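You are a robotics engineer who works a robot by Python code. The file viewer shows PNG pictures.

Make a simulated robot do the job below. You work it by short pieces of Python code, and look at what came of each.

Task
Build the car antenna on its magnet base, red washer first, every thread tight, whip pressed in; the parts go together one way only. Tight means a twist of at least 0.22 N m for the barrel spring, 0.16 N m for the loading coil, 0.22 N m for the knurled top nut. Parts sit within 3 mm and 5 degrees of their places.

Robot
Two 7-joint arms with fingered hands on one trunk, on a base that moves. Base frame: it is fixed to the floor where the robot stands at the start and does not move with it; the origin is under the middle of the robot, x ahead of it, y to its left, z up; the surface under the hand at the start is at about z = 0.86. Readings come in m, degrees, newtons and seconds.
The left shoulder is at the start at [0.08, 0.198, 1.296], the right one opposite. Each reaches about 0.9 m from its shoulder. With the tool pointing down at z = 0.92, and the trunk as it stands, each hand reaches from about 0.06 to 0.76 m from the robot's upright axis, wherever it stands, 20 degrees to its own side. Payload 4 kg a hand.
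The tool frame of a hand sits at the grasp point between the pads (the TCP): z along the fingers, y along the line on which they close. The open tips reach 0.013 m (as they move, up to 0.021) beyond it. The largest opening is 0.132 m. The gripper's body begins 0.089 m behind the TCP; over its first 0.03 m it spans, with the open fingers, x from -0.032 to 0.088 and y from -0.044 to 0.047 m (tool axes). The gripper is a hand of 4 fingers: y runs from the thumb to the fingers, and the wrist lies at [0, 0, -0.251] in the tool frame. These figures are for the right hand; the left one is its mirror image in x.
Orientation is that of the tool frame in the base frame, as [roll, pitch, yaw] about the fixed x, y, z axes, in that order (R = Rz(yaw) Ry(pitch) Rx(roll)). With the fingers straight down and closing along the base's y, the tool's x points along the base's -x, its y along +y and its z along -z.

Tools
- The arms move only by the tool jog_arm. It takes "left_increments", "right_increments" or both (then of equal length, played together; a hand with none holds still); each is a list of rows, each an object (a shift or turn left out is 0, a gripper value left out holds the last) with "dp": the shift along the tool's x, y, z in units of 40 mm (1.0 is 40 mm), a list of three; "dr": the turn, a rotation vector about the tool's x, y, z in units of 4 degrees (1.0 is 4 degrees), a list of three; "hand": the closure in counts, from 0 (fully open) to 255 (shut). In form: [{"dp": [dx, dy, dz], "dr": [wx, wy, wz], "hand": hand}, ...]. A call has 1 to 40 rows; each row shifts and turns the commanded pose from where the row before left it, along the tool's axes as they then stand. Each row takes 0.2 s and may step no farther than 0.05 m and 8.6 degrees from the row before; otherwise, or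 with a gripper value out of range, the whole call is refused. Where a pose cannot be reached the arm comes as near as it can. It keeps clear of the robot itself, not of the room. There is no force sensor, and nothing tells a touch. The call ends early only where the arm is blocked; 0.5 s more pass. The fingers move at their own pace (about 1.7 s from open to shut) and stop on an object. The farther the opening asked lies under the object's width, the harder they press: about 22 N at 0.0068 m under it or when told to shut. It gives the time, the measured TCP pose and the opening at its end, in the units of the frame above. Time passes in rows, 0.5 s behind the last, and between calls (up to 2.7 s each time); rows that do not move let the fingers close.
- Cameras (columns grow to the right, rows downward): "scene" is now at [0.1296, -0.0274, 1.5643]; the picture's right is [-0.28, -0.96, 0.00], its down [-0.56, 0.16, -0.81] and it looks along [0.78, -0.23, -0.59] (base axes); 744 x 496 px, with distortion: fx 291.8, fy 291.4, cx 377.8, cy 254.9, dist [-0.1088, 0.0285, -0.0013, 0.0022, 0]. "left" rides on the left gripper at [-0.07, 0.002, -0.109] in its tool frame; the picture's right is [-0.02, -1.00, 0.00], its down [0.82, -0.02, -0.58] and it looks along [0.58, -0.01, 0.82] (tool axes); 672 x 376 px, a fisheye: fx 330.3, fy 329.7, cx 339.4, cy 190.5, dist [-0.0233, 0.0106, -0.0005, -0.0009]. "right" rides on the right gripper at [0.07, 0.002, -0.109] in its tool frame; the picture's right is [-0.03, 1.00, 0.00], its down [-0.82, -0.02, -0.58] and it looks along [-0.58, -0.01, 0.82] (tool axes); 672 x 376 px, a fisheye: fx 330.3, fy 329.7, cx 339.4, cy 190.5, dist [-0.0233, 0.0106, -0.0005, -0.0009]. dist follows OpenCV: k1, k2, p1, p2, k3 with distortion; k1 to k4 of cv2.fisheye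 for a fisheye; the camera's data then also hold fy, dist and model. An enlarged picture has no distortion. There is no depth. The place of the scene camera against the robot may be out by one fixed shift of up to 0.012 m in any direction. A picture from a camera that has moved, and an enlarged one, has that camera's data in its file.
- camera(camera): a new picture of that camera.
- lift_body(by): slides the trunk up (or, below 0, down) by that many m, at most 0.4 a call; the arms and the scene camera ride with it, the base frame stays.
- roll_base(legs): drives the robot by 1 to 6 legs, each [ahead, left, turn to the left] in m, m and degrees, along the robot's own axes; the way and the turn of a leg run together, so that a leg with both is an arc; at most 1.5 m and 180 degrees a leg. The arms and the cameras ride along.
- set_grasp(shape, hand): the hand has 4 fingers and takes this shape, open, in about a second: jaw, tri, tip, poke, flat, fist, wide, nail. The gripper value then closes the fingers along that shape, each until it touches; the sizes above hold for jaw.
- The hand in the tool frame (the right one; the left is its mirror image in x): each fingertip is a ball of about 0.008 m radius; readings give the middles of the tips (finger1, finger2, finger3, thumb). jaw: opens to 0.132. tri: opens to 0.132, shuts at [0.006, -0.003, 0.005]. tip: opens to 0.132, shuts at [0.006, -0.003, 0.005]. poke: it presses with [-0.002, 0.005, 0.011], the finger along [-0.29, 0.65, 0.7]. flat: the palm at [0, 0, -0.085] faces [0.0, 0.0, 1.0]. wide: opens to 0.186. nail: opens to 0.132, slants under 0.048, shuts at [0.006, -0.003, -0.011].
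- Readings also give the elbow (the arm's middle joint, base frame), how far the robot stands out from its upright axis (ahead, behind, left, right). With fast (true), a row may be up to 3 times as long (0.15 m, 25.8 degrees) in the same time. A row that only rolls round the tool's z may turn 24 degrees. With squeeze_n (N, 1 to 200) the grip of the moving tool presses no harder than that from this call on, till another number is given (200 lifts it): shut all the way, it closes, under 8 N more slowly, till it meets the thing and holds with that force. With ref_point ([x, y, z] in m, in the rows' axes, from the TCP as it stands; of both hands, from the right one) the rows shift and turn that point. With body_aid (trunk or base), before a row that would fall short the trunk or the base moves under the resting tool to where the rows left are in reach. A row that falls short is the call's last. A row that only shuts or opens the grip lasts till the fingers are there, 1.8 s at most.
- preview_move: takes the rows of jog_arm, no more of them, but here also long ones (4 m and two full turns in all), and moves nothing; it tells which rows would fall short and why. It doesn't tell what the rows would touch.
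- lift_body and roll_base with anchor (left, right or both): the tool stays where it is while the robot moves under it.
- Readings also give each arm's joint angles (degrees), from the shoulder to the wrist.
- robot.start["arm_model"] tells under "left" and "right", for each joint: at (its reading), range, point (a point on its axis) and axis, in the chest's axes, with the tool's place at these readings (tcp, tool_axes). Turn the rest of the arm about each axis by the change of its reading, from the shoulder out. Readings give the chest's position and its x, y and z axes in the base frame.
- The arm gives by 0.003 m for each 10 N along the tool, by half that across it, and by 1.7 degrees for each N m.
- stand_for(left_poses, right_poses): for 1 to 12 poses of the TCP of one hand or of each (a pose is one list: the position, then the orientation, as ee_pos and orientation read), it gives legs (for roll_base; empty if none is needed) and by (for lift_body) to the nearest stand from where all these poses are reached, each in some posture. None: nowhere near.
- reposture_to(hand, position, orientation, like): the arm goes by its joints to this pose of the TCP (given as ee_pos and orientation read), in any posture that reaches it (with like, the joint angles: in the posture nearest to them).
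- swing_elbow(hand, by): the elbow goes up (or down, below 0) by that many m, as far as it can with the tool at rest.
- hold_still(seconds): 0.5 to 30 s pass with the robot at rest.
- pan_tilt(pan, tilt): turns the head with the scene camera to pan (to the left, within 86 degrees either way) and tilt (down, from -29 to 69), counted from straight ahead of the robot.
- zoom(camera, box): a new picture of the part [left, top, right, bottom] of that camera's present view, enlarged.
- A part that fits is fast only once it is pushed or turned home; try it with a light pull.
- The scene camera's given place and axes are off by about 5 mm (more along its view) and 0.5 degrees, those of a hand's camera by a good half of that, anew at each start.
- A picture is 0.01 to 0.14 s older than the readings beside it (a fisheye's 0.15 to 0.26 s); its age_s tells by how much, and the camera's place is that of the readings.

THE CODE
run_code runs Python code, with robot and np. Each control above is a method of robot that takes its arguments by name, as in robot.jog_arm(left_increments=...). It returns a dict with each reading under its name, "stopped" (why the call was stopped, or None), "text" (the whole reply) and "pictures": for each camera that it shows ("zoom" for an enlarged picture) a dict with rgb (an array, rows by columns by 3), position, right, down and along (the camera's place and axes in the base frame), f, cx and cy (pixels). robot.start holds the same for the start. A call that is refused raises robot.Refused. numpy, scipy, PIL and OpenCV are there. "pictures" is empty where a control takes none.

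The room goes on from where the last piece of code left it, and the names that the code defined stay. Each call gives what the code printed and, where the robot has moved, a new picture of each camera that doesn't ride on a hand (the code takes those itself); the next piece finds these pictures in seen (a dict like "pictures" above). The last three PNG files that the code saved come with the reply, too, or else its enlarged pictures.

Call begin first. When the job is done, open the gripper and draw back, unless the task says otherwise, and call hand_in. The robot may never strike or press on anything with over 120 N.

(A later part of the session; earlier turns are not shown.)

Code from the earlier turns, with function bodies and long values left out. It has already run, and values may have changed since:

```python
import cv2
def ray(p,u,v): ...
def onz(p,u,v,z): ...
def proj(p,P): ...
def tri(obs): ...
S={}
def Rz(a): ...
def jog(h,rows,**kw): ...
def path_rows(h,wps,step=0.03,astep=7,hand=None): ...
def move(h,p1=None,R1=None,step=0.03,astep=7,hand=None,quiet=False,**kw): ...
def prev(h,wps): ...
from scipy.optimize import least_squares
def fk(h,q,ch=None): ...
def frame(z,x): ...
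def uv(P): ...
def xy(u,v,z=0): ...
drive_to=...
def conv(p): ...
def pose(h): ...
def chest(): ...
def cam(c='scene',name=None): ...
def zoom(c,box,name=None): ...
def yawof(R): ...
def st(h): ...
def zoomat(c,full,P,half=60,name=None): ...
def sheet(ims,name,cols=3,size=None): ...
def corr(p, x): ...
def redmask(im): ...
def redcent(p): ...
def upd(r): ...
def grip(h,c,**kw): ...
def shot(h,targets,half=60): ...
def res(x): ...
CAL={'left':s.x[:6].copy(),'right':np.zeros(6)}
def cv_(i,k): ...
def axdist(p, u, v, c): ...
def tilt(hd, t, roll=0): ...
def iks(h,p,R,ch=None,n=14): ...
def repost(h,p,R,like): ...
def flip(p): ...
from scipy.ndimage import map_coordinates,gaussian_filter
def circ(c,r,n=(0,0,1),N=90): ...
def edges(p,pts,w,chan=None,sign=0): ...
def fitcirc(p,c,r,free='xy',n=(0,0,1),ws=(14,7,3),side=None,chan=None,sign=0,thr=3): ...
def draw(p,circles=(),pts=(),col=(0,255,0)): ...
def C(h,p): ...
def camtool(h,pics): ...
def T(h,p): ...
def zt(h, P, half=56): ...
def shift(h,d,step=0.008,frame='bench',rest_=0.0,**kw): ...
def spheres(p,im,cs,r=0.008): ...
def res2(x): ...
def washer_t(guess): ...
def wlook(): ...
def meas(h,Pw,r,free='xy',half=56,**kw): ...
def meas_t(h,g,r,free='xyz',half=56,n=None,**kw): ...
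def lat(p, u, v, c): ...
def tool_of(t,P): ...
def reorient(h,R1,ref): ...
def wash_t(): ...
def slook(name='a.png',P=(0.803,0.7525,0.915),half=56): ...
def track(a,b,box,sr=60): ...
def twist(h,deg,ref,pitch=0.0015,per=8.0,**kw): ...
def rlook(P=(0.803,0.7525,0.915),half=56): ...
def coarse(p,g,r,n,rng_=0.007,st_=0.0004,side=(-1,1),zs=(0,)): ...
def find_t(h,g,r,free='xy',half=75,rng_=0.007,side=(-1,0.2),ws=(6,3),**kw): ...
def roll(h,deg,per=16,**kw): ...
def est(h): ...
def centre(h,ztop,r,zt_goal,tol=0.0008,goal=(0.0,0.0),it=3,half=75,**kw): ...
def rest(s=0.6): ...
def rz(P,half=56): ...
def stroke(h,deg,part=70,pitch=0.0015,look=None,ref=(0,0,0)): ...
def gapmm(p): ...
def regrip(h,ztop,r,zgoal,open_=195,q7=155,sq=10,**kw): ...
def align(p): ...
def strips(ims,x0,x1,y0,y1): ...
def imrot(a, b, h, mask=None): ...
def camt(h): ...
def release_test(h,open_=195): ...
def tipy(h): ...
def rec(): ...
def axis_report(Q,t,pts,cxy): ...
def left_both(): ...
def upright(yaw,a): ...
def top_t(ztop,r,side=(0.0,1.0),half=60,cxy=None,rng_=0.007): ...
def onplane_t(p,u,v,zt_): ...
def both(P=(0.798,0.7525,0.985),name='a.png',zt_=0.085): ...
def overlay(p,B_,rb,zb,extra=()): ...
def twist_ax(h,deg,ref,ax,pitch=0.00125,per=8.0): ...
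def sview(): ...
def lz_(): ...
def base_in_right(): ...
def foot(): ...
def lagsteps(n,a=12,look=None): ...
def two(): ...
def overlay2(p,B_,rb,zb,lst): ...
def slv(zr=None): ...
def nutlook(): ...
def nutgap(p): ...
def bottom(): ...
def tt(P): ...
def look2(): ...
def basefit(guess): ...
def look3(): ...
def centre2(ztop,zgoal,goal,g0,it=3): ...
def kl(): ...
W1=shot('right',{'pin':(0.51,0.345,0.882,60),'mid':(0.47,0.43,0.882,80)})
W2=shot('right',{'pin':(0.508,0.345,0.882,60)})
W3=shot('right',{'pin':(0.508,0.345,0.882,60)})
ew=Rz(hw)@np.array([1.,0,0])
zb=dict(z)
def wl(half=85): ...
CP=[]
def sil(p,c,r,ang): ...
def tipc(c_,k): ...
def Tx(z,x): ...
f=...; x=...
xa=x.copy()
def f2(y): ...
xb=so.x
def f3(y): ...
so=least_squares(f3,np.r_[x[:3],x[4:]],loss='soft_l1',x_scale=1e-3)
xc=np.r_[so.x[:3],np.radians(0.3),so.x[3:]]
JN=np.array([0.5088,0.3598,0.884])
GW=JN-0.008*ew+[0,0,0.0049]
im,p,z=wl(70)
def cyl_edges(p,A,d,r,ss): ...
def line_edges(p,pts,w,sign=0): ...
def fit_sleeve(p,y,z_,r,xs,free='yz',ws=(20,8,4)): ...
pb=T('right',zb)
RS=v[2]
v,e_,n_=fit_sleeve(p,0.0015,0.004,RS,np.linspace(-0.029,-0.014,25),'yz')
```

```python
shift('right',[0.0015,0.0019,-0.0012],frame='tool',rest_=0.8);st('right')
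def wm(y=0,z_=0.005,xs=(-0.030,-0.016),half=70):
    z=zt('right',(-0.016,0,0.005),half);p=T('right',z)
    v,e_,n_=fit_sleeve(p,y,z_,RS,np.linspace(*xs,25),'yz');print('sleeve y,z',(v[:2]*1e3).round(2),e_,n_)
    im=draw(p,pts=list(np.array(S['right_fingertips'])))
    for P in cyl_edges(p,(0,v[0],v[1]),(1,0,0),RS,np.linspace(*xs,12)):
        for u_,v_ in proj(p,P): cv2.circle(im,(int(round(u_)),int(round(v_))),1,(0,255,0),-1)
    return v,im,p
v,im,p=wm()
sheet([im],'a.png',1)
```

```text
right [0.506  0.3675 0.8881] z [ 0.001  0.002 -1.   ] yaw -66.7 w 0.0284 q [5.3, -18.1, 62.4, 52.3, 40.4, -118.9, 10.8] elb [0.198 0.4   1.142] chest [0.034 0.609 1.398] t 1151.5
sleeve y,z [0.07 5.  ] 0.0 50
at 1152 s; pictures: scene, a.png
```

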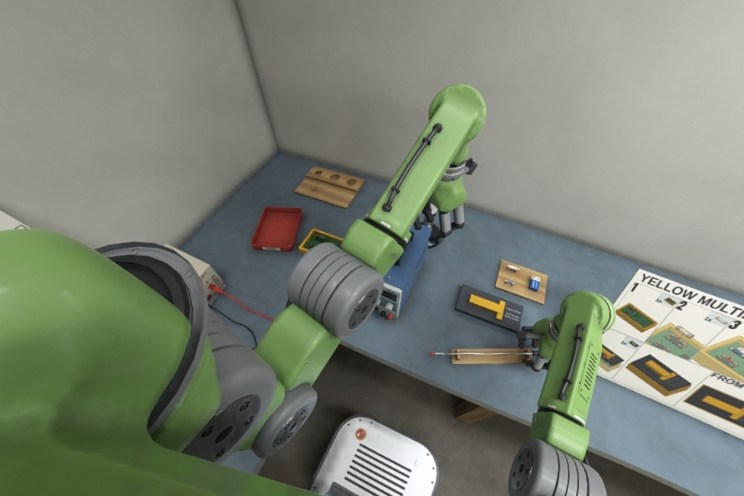

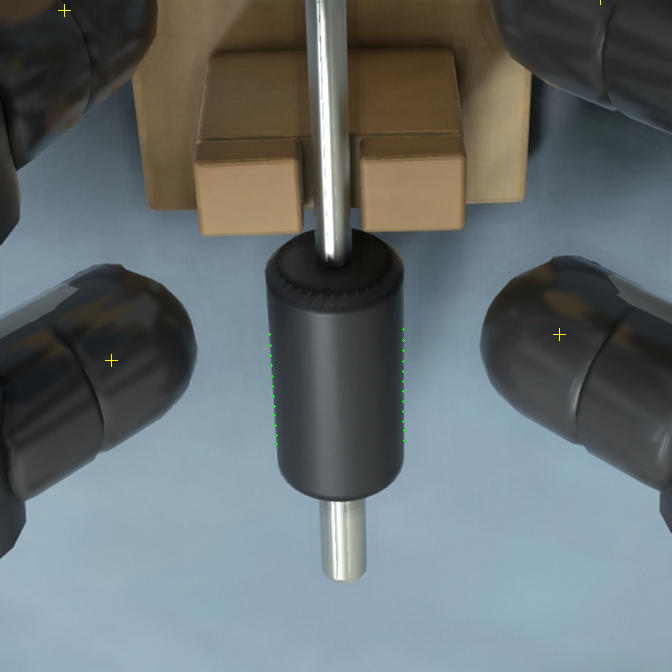

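```python
ims=[]
for c_ in (226,238,247):
    grip('right',c_,squeeze_n=5);rest(1.0);print(c_,S['right_width'],(np.array(S['right_fingertips'])*1e3).round(1).tolist())
    v,im,p=wm(v[0],v[1],xs=(-0.031,-0.027));ims.append(im)
sheet(ims,'a.png',3,480)
```

```text
226 0.014 [[17.7, 15.1, 4.6], [-17.9, 15.2, 6.0], [-18.5, -15.0, 4.8], [17.7, -16.3, 6.0]]
sleeve y,z [0.04 4.8 ] 0.0 50
238 0.011 [[17.4, 8.0, 3.2], [-18.2, 12.0, 5.2], [-16.7, -12.6, 5.0], [17.8, -10.5, 2.5]]
sleeve y,z [-0.27  4.41] 0.01 50
247 0.011 [[17.4, 8.0, 3.2], [-18.2, 12.0, 5.2], [-16.7, -12.6, 5.0], [17.8, -10.5, 2.5]]
sleeve y,z [-0.27  4.43] 0.01 50
at 1157 s; pictures: scene, a.png
```

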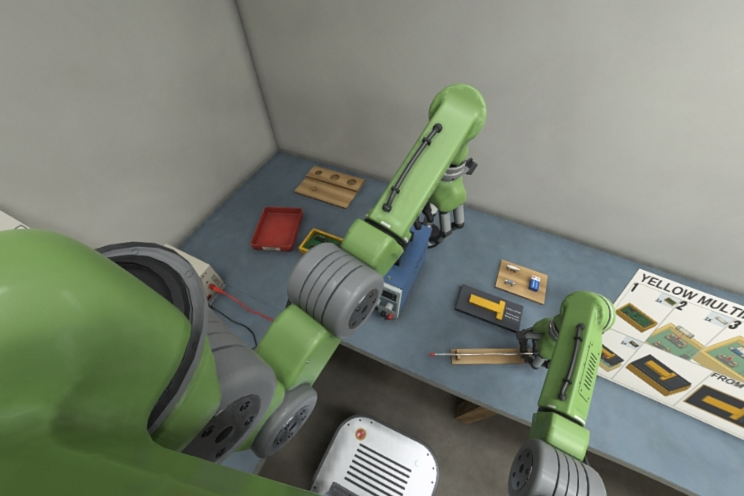

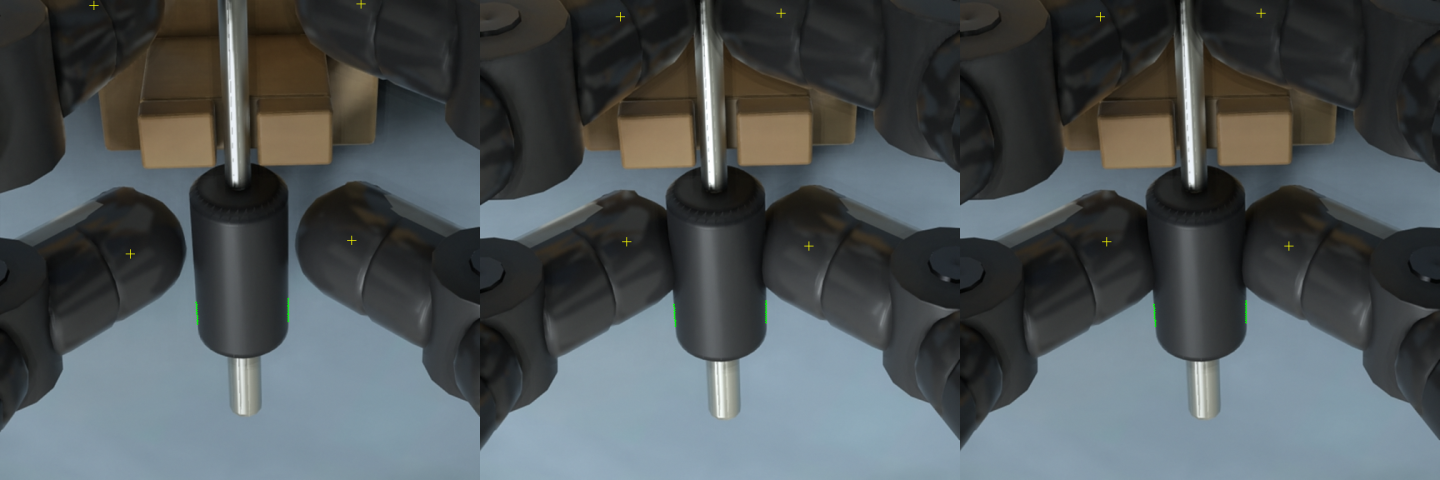

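```python
sc=cam('scene');s0=zoomat('scene',sc,(0.43,0.55,0.885),62)
shift('right',[0,0,0.012],step=0.003,rest_=1.0);st('right')
print((np.array(S['right_fingertips'])*1e3).round(1).tolist())
v,im,p=wm(v[0],v[1],xs=(-0.031,-0.027))
s1=zoomat('scene',sc,(0.43,0.55,0.885),62)
sheet([s0,s1],'a.png',2);sheet([im,cam('right')],'b.png',2)
```

```text
right [0.5048 0.3673 0.9005] z [ 0.002  0.001 -1.   ] yaw -66.7 w 0.011 q [5.2, -19.0, 64.4, 52.6, 41.5, -121.0, 12.1] elb [0.198 0.402 1.145] chest [0.034 0.609 1.398] t 1159.4
[[17.4, 8.0, 3.2], [-18.2, 12.0, 5.2], [-18.3, -13.9, 3.7], [17.8, -10.5, 2.5]]
sleeve y,z [-0.07  4.11] 0.01 50
at 1159 s; pictures: scene, a.png, b.png
```

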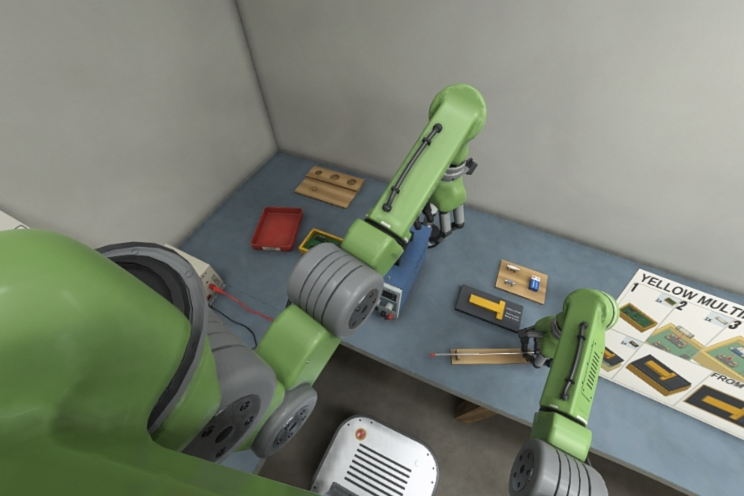

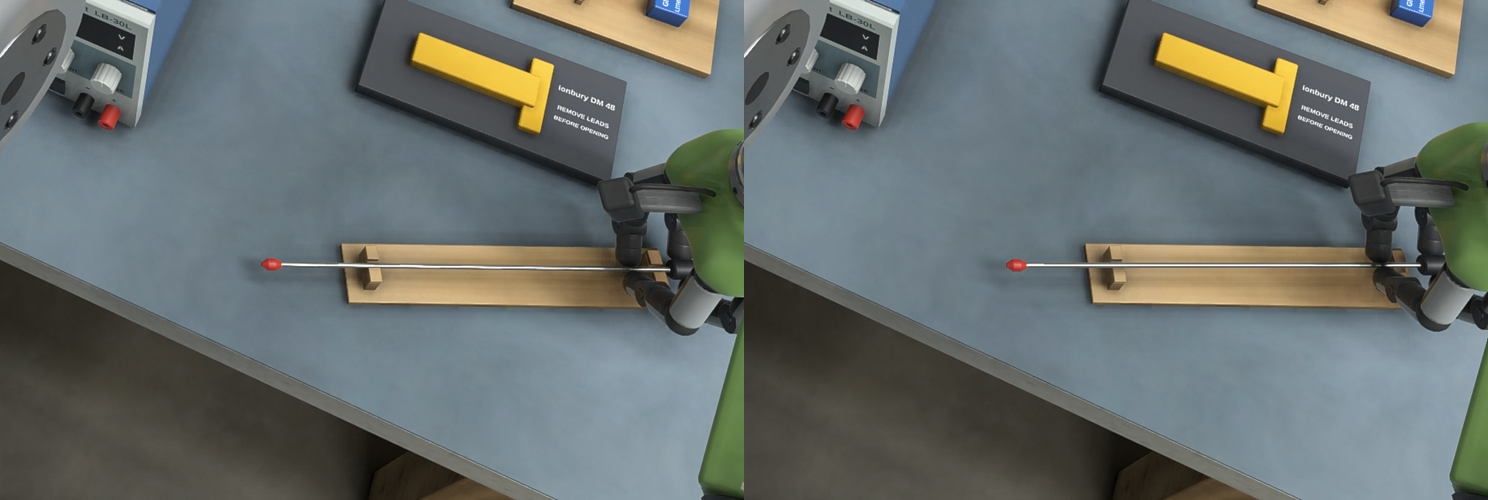

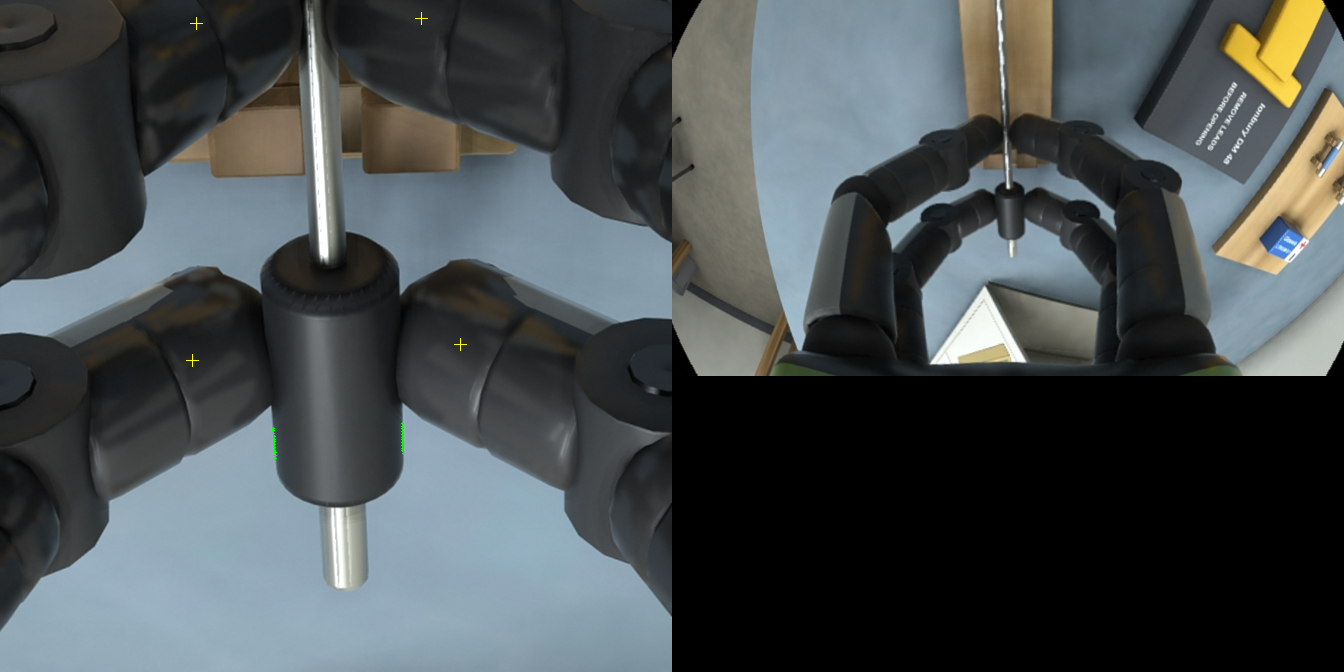

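```python
shift('right',[0,0,-0.0115],step=0.003,rest_=0.6)
def wm2(v):
    z=zt('right',(-0.003,0,0.005),90);p=T('right',z)
    v,e_,n_=fit_sleeve(p,v[0],v[1],RS,np.linspace(-0.031,-0.027,25),'yz');print('  sleeve y,z',(v[:2]*1e3).round(2),'tips',(np.array(S['right_fingertips'])*1e3).round(1).tolist(),S['right_width'])
    return v,draw(p,pts=list(np.array(S['right_fingertips']))),p
v,im0,p=wm2(v)
# +x side of the hand goes down (toward +z): a turn about -y
jog('right',[{'dr':[0,-0.5,0]}]*2,ref_point=[-0.018,0,0.005]);rest(0.8);st('right')
v,im1,p=wm2(v)
grip('right',255,squeeze_n=5);rest(1.0)
v,im2,p=wm2(v)
sheet([im0,im1,im2],'a.png',3,480)
```

```text
sleeve y,z [-0.46  4.38] tips [[17.4, 8.0, 3.2], [-18.3, 12.3, 4.3], [-17.9, -12.2, 4.8], [17.8, -10.5, 2.5]] 0.0107
right [0.5061 0.3687 0.8901] z [ 0.028 -0.064 -0.998] yaw -66.4 w 0.0109 q [2.8, -20.0, 62.3, 54.8, 35.5, -116.8, 11.5] elb [0.188 0.403 1.141] chest [0.034 0.609 1.398] t 1162.7
  sleeve y,z [-0.41  5.33] tips [[17.4, 8.0, 3.2], [-18.3, 11.8, 4.0], [-17.9, -12.2, 4.8], [17.8, -9.7, 2.9]] 0.0109
  sleeve y,z [-0.41  5.34] tips [[17.4, 8.0, 3.2], [-18.3, 11.8, 4.0], [-17.9, -12.2, 4.8], [17.8, -9.7, 2.9]] 0.0109
at 1164 s; pictures: scene, a.png
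```

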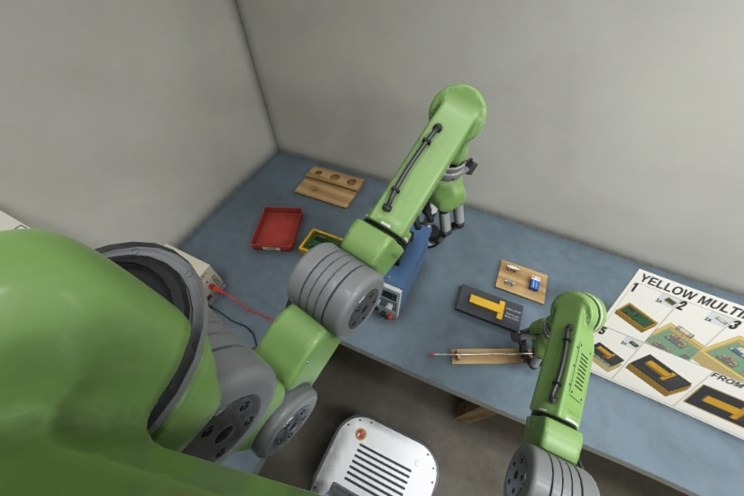

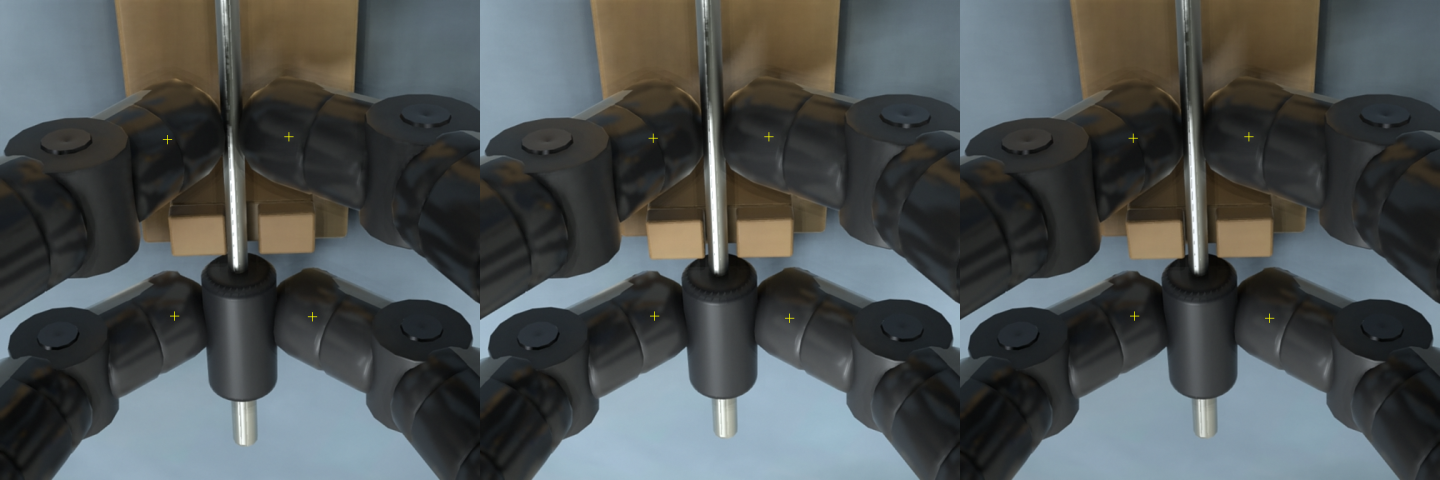

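```python
ims=[]
grip('right',255,squeeze_n=8);rest(1.2)
v,im,p=wm2(v);ims.append(im)
if abs(v[1]-0.0053)<0.0012:
    grip('right',255,squeeze_n=11);rest(1.2)
    v,im,p=wm2(v);ims.append(im)
sheet(ims,'a.png',2)
```

```text
sleeve y,z [-0.57  4.42] tips [[17.3, 7.4, 3.2], [-18.2, 11.5, 4.0], [-18.6, -12.4, 3.9], [17.1, -8.4, 2.3]] 0.0107
  sleeve y,z [-0.21  3.89] tips [[18.3, 6.0, 1.8], [-18.2, 11.5, 4.0], [-18.6, -12.4, 3.9], [18.2, -7.9, 2.9]] 0.0109
at 1168 s; pictures: scene, a.png
```

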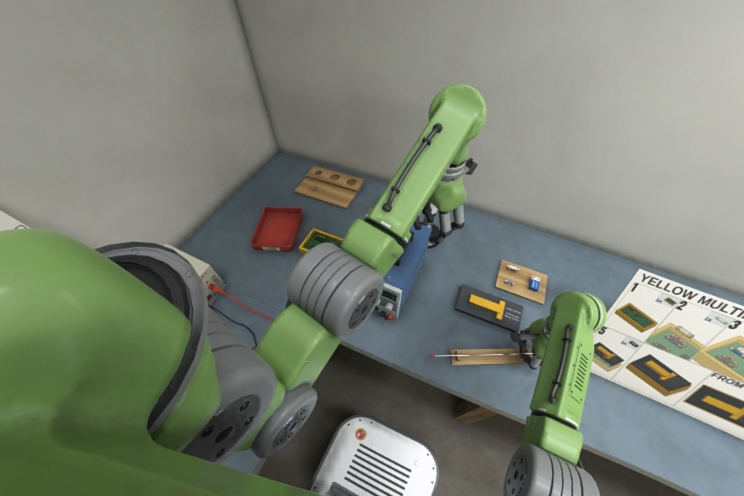

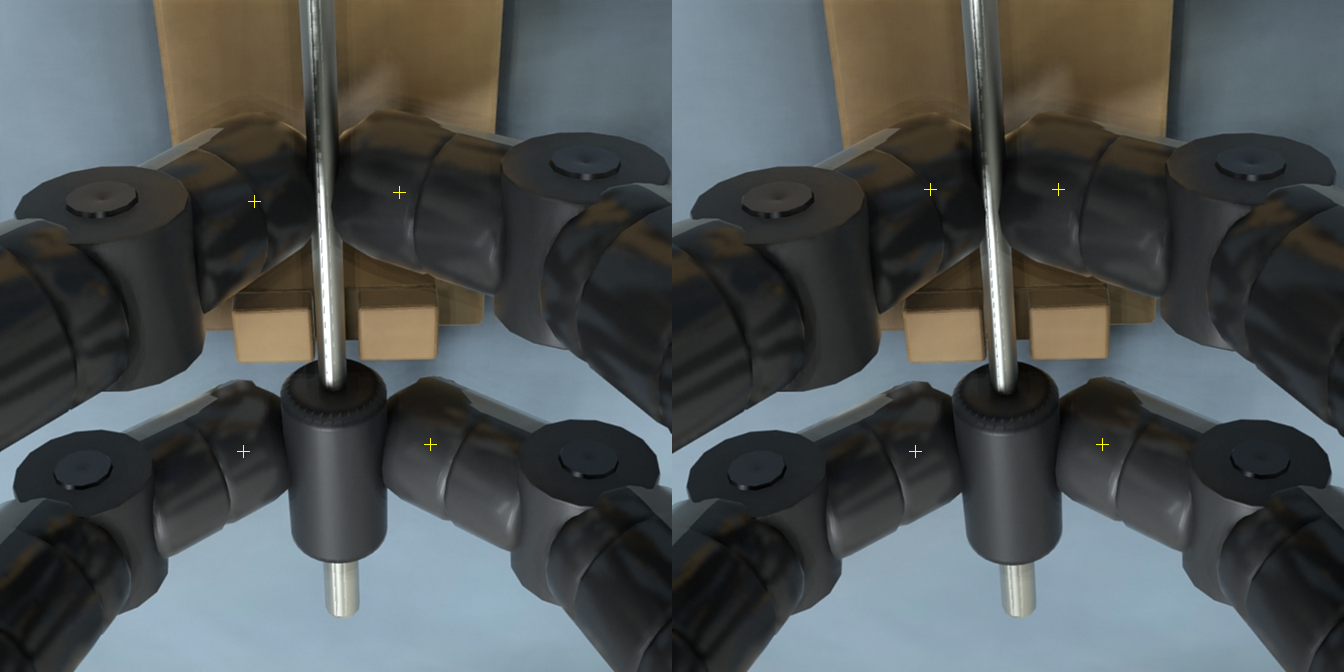

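```python
shift('right',[0,0,0.015],step=0.003,rest_=1.0);st('right')
v,im,p=wm2(v)
sc=cam('scene');s0=zoomat('scene',sc,(0.43,0.55,0.885),62)
rest(3)
v,im2,p=wm2(v)
s1=zoomat('scene',sc,(0.43,0.55,0.885),62)
sheet([s0,s1],'a.png',2);sheet([im,im2],'b.png',2)
```

```text
right [0.5055 0.3701 0.9038] z [ 0.029 -0.066 -0.997] yaw -66.4 w 0.0109 q [2.7, -20.7, 64.6, 55.0, 37.0, -119.5, 12.9] elb [0.189 0.405 1.144] chest [0.034 0.609 1.398] t 1169.9
  sleeve y,z [-0.2   3.95] tips [[18.3, 6.0, 1.8], [-18.2, 11.5, 4.0], [-18.6, -12.4, 3.9], [18.2, -7.9, 2.9]] 0.0109
  sleeve y,z [-0.2   3.95] tips [[18.3, 6.0, 1.8], [-18.2, 11.5, 4.0], [-18.6, -12.4, 3.9], [18.2, -7.9, 2.9]] 0.0109
at 1173 s; pictures: scene, a.png, b.png
```

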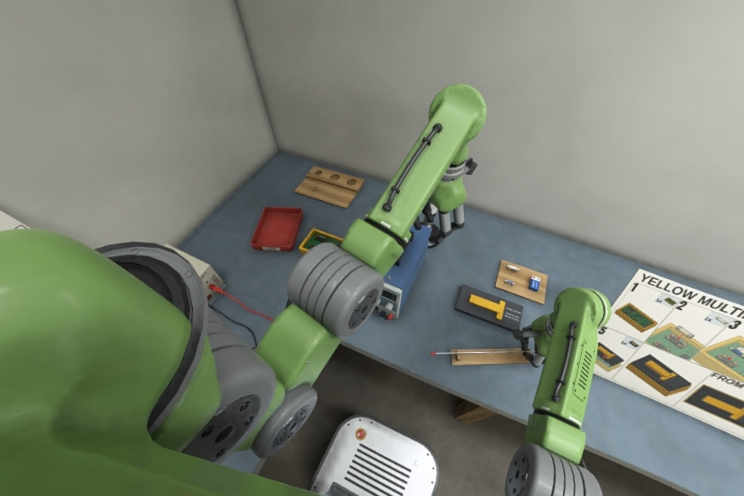

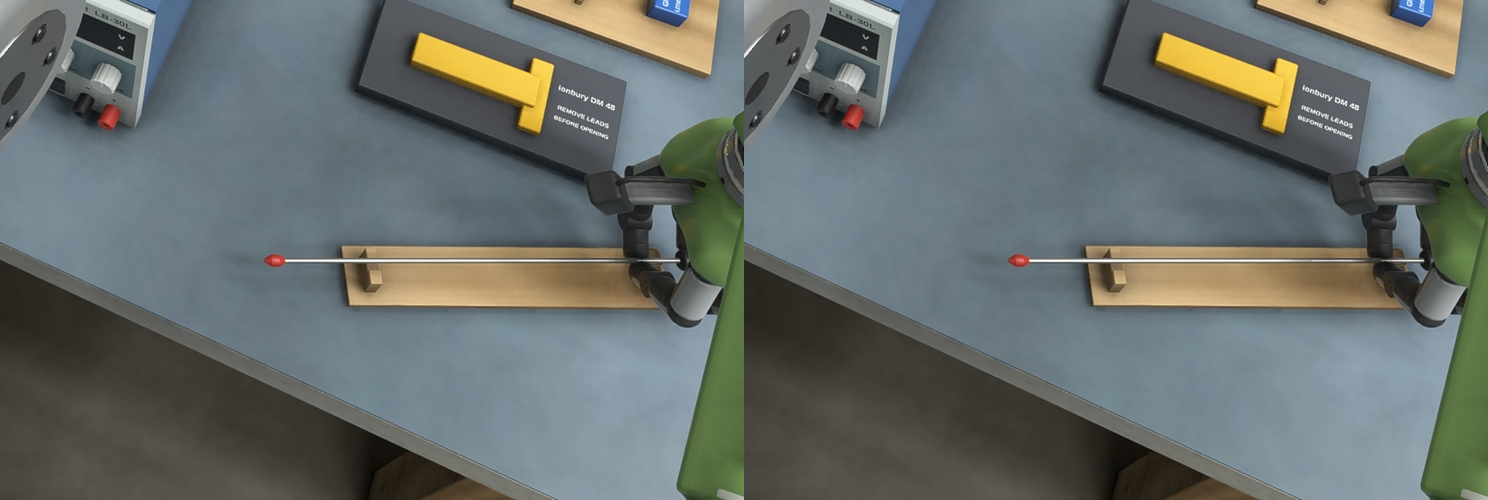

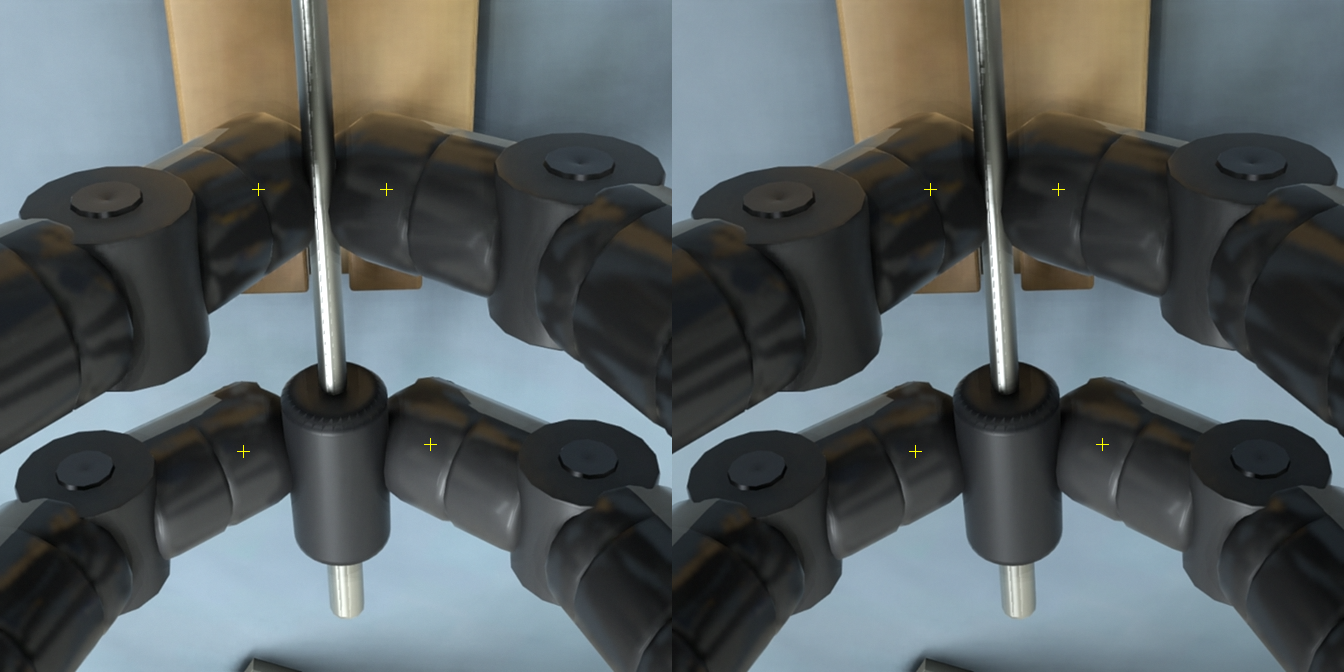

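```python
shift('right',[0,0,0.085],step=0.01,rest_=0.5);st('right')
v,im,p=wm2(v)
NUT=np.array([0.788,0.7544,1.102])
for (u0,v0,zc) in [(0.14,0.63,1.40),(0.2,0.63,1.40)]:
    ch=(np.array([u0,v0,zc]),np.eye(3));print((u0,v0,zc))
    for hd,t in ((-20,20),(-20,40),(-20,55),(-35,55)):
        Pl=NUT-0.075*Rz(hd)@np.array([1.,0,0])+[0,0,0.012]
        so_=iks('left',Pl,tilt(hd,t,180),ch,10)
        print('  L',hd,t,[(q.tolist(),fk('left',q,ch)[2][3].round(2).tolist()) for q in so_])
    for hd in (70,55):
        so_=iks('right',NUT+[0,0,0.04],tilt(hd,90,180),ch,10)
        print('  R',hd,[(q.tolist(),fk('right',q,ch)[2][3].round(2).tolist()) for q in so_])
```

```text
right [0.5058 0.3672 0.9871] z [ 0.029 -0.066 -0.997] yaw -66.4 w 0.0107 q [3.0, -24.9, 79.6, 52.8, 45.6, -133.6, 20.8] elb [0.195 0.401 1.181] chest [0.034 0.61  1.402] t 1175.6
  sleeve y,z [-0.19  4.4 ] tips [[18.3, 6.0, 1.8], [-18.2, 11.5, 4.0], [-18.6, -12.4, 3.9], [17.9, -6.6, 3.3]] 0.0107
(0.14, 0.63, 1.4)
  L -20 20 [([-2.0, -13.0, 92.0, 39.0, 48.0, -122.0, -63.0], [0.35, 0.82, 1.24]), ([-2.0, -13.0, 92.0, 39.0, 144.0, 122.0, 32.0], [0.35, 0.82, 1.24])]
  L -20 40 [([1.0, -19.0, 62.0, 85.0, 49.0, -110.0, -71.0], [0.3, 0.83, 1.14]), ([1.0, -27.0, 75.0, 75.0, 161.0, 104.0, 40.0], [0.29, 0.83, 1.17])]
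  L -20 55 [([4.0, -51.0, 92.0, 68.0, 42.0, -69.0, -98.0], [0.22, 0.83, 1.19])]
  L -35 55 [([15.0, -26.0, 67.0, 76.0, 68.0, -94.0, -105.0], [0.28, 0.84, 1.15])]
  R 70 [([-10.0, 9.0, 67.0, 5.0, -104.0, 71.0, 150.0], [0.41, 0.47, 1.23]), ([-10.0, 10.0, 45.0, 38.0, 108.0, -70.0, 22.0], [0.4, 0.46, 1.17])]
  R 55 [([-15.0, -3.0, 47.0, 53.0, 93.0, -47.0, 24.0], [0.35, 0.47, 1.14]), ([-15.0, -9.0, 83.0, 7.0, -92.0, 47.0, 154.0], [0.36, 0.47, 1.22])]
(0.2, 0.63, 1.4)
  L -20 20 [([-3.0, -29.0, 92.0, 60.0, 138.0, 132.0, 27.0], [0.36, 0.82, 1.21]), ([-3.0, -29.0, 92.0, 60.0, 54.0, -132.0, -56.0], [0.36, 0.82, 1.21])]
  L -20 40 [([2.0, -52.0, 92.0, 79.0, 43.0, -97.0, -79.0], [0.28, 0.83, 1.19]), ([2.0, -24.0, 53.0, 105.0, 154.0, 119.0, 34.0], [0.32, 0.83, 1.12])]
  L -20 55 [([5.0, -33.0, 47.0, 113.0, 48.0, -90.0, -84.0], [0.26, 0.83, 1.11])]
  L -35 55 [([17.0, -42.0, 74.0, 85.0, 70.0, -95.0, -107.0], [0.28, 0.83, 1.15])]
  R 70 [([-11.0, -13.0, 80.0, 17.0, 112.0, -69.0, 13.0], [0.41, 0.46, 1.2]), ([-11.0, -11.0, 66.0, 36.0, -110.0, 69.0, 163.0], [0.4, 0.46, 1.17])]
  R 55 [([-18.0, -29.0, 92.0, 21.0, -94.0, 44.0, 159.0], [0.36, 0.46, 1.21]), ([-18.0, -24.0, 69.0, 49.0, 96.0, -44.0, 19.0], [0.35, 0.46, 1.15]), ([-18.0, -10.0, 36.0, 78.0, -120.0, 46.0, -169.0], [0.35, 0.46, 1.1])]
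at 1176 s; pictures: scene, 2030_zoom.png
```

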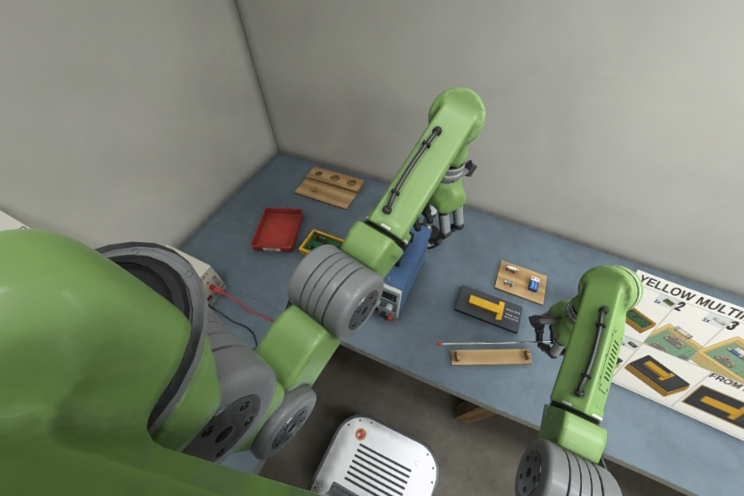

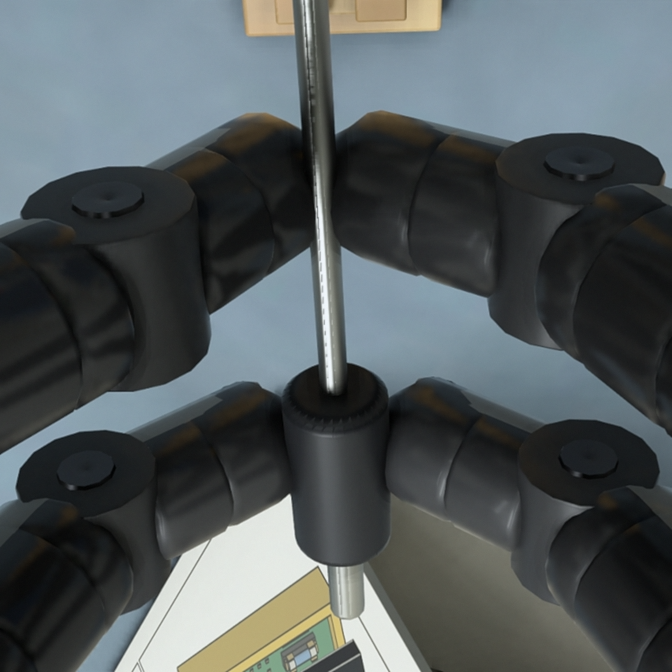

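```python
wl_=[((0.60,0.715,1.158),tilt(-20,8,8)),((0.63,0.735,1.16),tilt(-20,25,8)),((0.62,0.75,1.165),tilt(-20,38,20)),((0.61,0.755,1.165),tilt(-20,38,100)),((0.60,0.76,1.165),tilt(-20,38,180))]
r=prev('left',wl_)
if 'every row is in reach' in r['text']:
    jog('left',path_rows('left',wl_,0.02,7));rest(0.6)
st('left');st('right')
```

```text
every row is in reach
left fingertips at the last pose, as now bent (base frame): [[0.915, 0.231, 1.15], [0.931, 0.207, 1.172], [0.968, 0.23, 1.172], [0.953, 0.254, 1.15]]
left [0.601  0.7604 1.1629] z [ 0.576 -0.21  -0.79 ] yaw 160.0 w 0.0286 q [2.1, -3.7, 49.3, 99.4, 66.6, -139.0, -49.3] elb [0.251 0.809 1.133] chest [0.034 0.61  1.395] t 1182.9
right [0.5061 0.3669 0.9871] z [ 0.029 -0.066 -0.997] yaw -66.4 w 0.0102 q [2.9, -24.9, 81.0, 52.2, 46.6, -135.1, 21.8] elb [0.195 0.406 1.177] chest [0.034 0.61  1.395] t 1182.9
at 1183 s; pictures: scene
```

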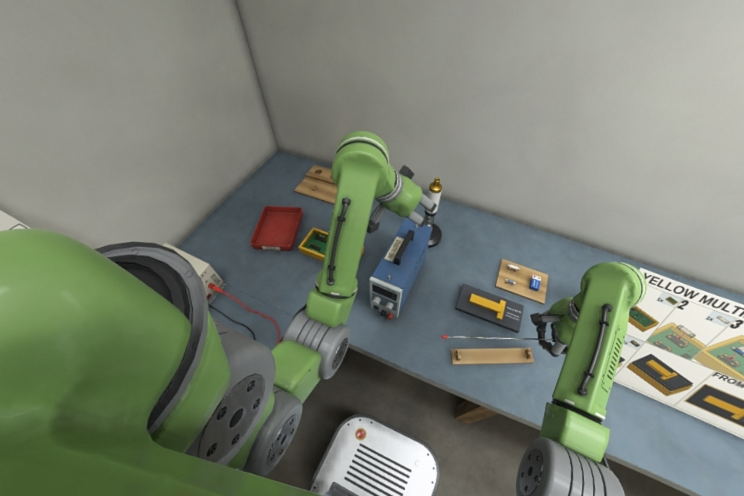

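```python
upd(robot.swing_elbow(hand='left',by=0.05));st('left')
wr=[((0.515,0.41,1.03),tilt(108,22,180)),((0.54,0.48,1.09),tilt(95,48,180)),((0.58,0.55,1.14),tilt(78,70,180)),((0.62,0.61,1.17),tilt(65,86,180))]
r=prev('right',wr)
if 'every row is in reach' in r['text']:
    jog('right',path_rows('right',wr[:2],0.015,4));rest(0.6)
    v,im,p=wm2(v);st('right')
    jog('right',path_rows('right',wr[2:],0.015,4));rest(0.8)
    v,im2,p=wm2(v);st('right')
    sheet([im,im2],'a.png',2)
```

```text
left [0.6009 0.7605 1.1625] z [ 0.576 -0.21  -0.79 ] yaw 160.0 w 0.0286 q [2.1, -14.0, 57.8, 92.2, 56.2, -124.2, -61.3] elb [0.219 0.808 1.165] chest [0.034 0.611 1.427] t 1184.0
every row is in reach
right fingertips at the last pose, as now bent (base frame): [[0.868, 0.102, 1.189], [0.872, 0.095, 1.152], [0.862, 0.115, 1.152], [0.865, 0.11, 1.188]]
  sleeve y,z [0.07 4.52] tips [[18.1, 3.6, 0.6], [-18.2, 11.5, 4.0], [-18.6, -12.4, 3.9], [17.5, -6.2, 2.1]] 0.0102
right [0.5401 0.4816 1.0905] z [-0.064  0.74  -0.669] yaw -85.0 w 0.0102 q [13.5, -6.5, 85.7, 17.3, 101.4, -139.7, 45.3] elb [0.256 0.374 1.259] chest [0.035 0.61  1.423] t 1188.6
numpy/_core/fromnumeric.py:3860: RuntimeWarning: Mean of empty slice.
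  return _methods._mean(a, axis=axis, dtype=dtype,
numpy/_core/_methods.py:144: RuntimeWarning: invalid value encountered in scalar divide
  ret = ret.dtype.type(ret / rcount)
  sleeve y,z [ 1280.03 29995.82] tips [[18.1, 3.6, 0.6], [-18.2, 11.5, 4.0], [-17.5, -11.7, 3.8], [17.5, -6.2, 2.1]] 0.0102
right [0.6211 0.6098 1.1701] z [ 0.428  0.901 -0.071] yaw -115.7 w 0.0102 q [3.1, -22.3, 80.2, 37.1, 107.3, -82.2, 30.6] elb [0.209 0.403 1.197] chest [0.034 0.61  1.411] t 1193.2
at 1193 s; pictures: scene, a.png
```

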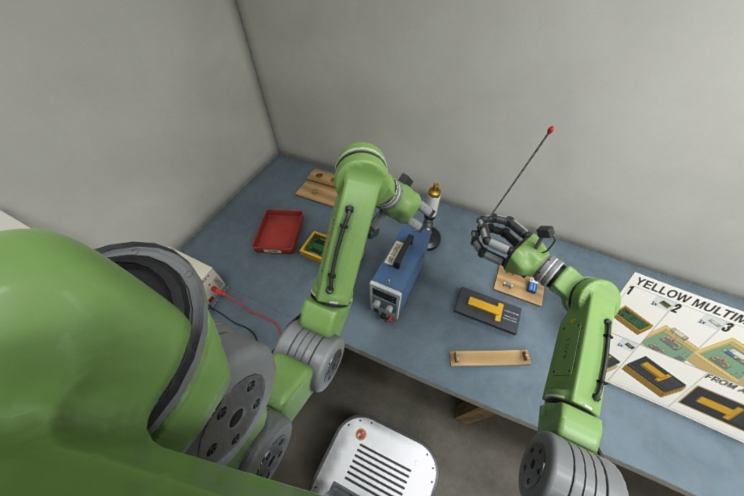

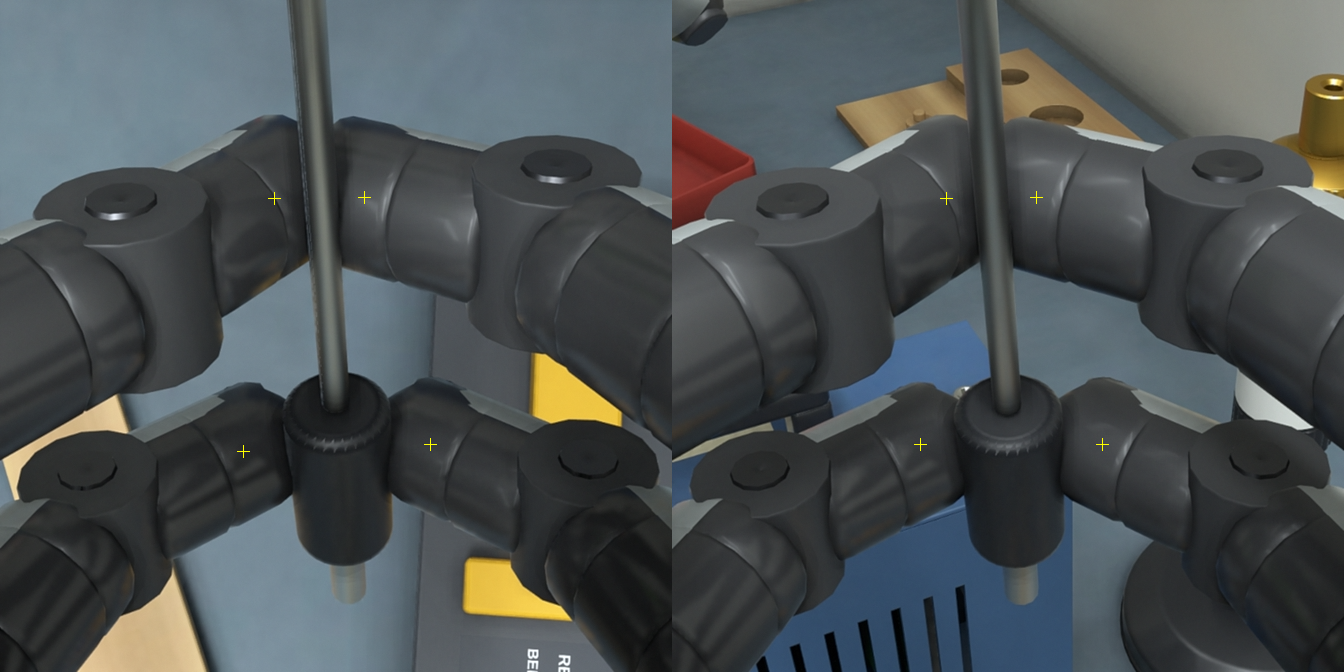

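```python
move('right',(0.62,0.61,1.165),tilt(65,71,180),step=0.01,astep=3);rest(0.8)
v,im,p=wm2(np.array([0,0.0045,RS]))
sc=cam('scene');pR,RR_=pose('right')
s0=zoomat('scene',sc,pR+[0,0,0.12],75)
fl=camt('left')
sheet([im,s0],'a.png',2);sheet([flip(fl)],'b.png',1,600)
```

```text
right [0.6188 0.6108 1.1664] z [ 0.398  0.858 -0.324] yaw -114.7 w 0.0102 q [1.4, -22.0, 86.3, 39.1, 91.2, -87.8, 46.1] elb [0.21  0.407 1.213] chest [0.034 0.61  1.409] t 1196.7
  sleeve y,z [-0.07  4.91] tips [[18.1, 3.6, 0.6], [-18.2, 11.5, 4.0], [-17.5, -11.7, 3.8], [17.5, -6.2, 2.1]] 0.0102
at 1197 s; pictures: scene, a.png, b.png
```

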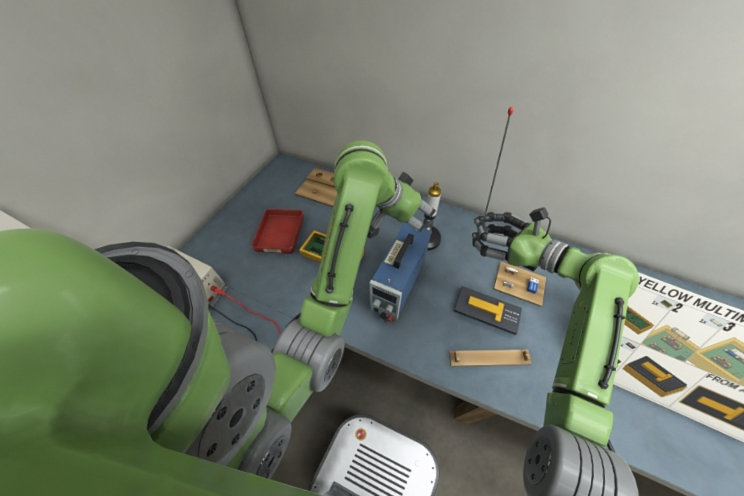

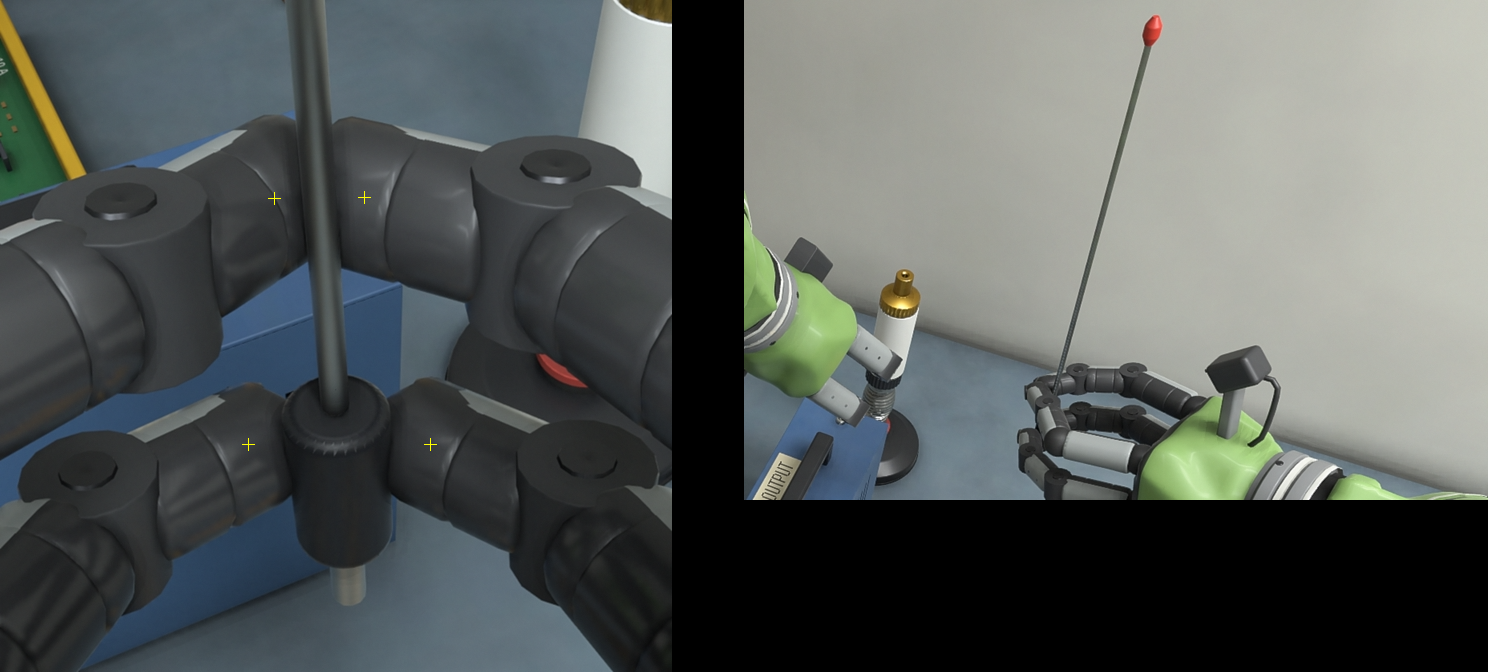

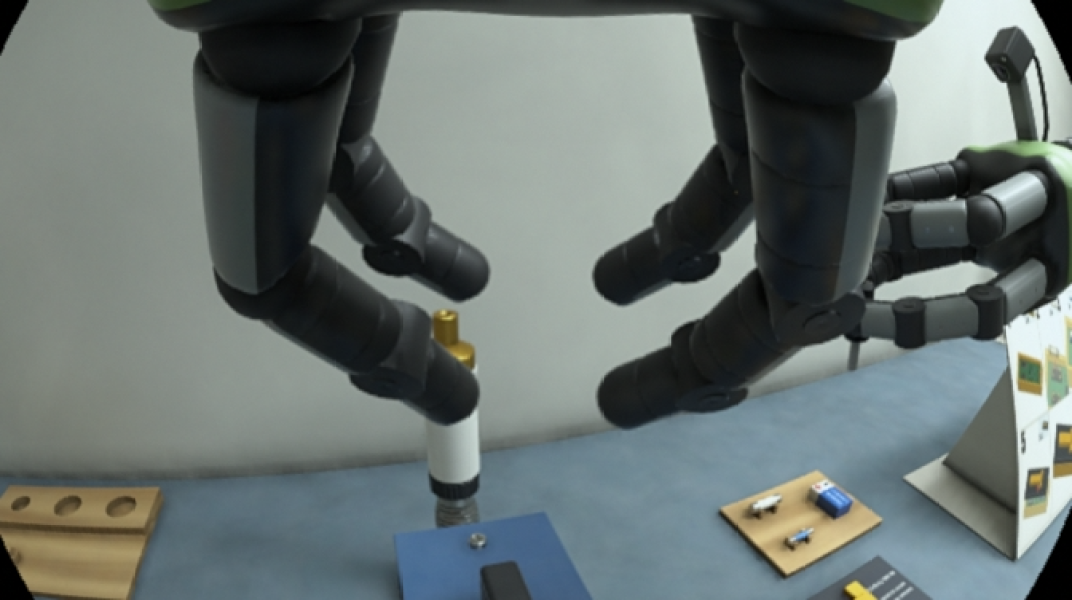

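```python
def plane(p,a,b):
    o,d1=ray(p,*a);_,d2=ray(p,*b);n=np.cross(d1,d2);return o,n/np.linalg.norm(n)
o1,n1=plane(p,(307,2),(349,595));n1w=RR_@n1
o2,n2=plane(s0,(1152-744,31),(1058-744,385))
ax_=np.cross(n1w,n2);ax_/=np.linalg.norm(ax_)*np.sign(ax_[2]);print('axis bench',ax_.round(4),'tool',(RR_.T@ax_).round(4))
drive_to(0.145,0.625,None);rest(0.6);st('left');st('right')
grip('left',110)
Pl=NUT-0.095*Rz(-25)@np.array([1.,0,0])+[0,0,0.03]
r=prev('left',[(Pl,tilt(-25,40,180))])
if 'every row is in reach' in r['text']: move('left',Pl,tilt(-25,40,180),step=0.012,astep=4)
rest(0.7)
v,im,p=wm2(np.array([0,0.0045,RS]))
fl=camt('left')
sheet([im],'a.png',2);sheet([flip(fl)],'b.png',1,600)
```

```text
axis bench [0.0313 0.1145 0.9929] tool [ 0.9774 -0.0168 -0.2109]
robot 0.4958 0.4044 -38.8 [0.144 0.623]
left [0.7156 0.774  1.1633] z [ 0.577 -0.208 -0.79 ] yaw 160.2 w 0.0286 q [2.1, -12.8, 60.2, 91.2, 58.9, -128.2, -58.2] elb [0.341 0.823 1.158] chest [0.149 0.624 1.408] t 1200.0
right [0.7346 0.6237 1.1646] z [ 0.396  0.859 -0.324] yaw -114.7 w 0.0102 q [1.4, -21.9, 86.2, 38.9, 91.2, -87.8, 46.0] elb [0.329 0.419 1.215] chest [0.149 0.624 1.408] t 1200.0
every row is in reach
left fingertips at the last pose, as now bent (base frame): [[0.996, 0.188, 1.116], [1.009, 0.163, 1.139], [1.089, 0.204, 1.14], [1.076, 0.229, 1.116]]
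left [0.7013 0.7937 1.1316] z [ 0.581 -0.271 -0.767] yaw 155.1 w 0.0745 q [8.3, -16.7, 54.6, 96.3, 62.2, -121.6, -70.9] elb [0.31  0.829 1.138] chest [0.147 0.624 1.409] t 1202.8
  sleeve y,z [0.12 1.86] tips [[18.1, 3.6, 0.6], [-18.2, 11.5, 4.0], [-17.5, -11.7, 3.8], [17.5, -6.2, 2.1]] 0.0102
at 1204 s; pictures: scene, a.png, b.png
```

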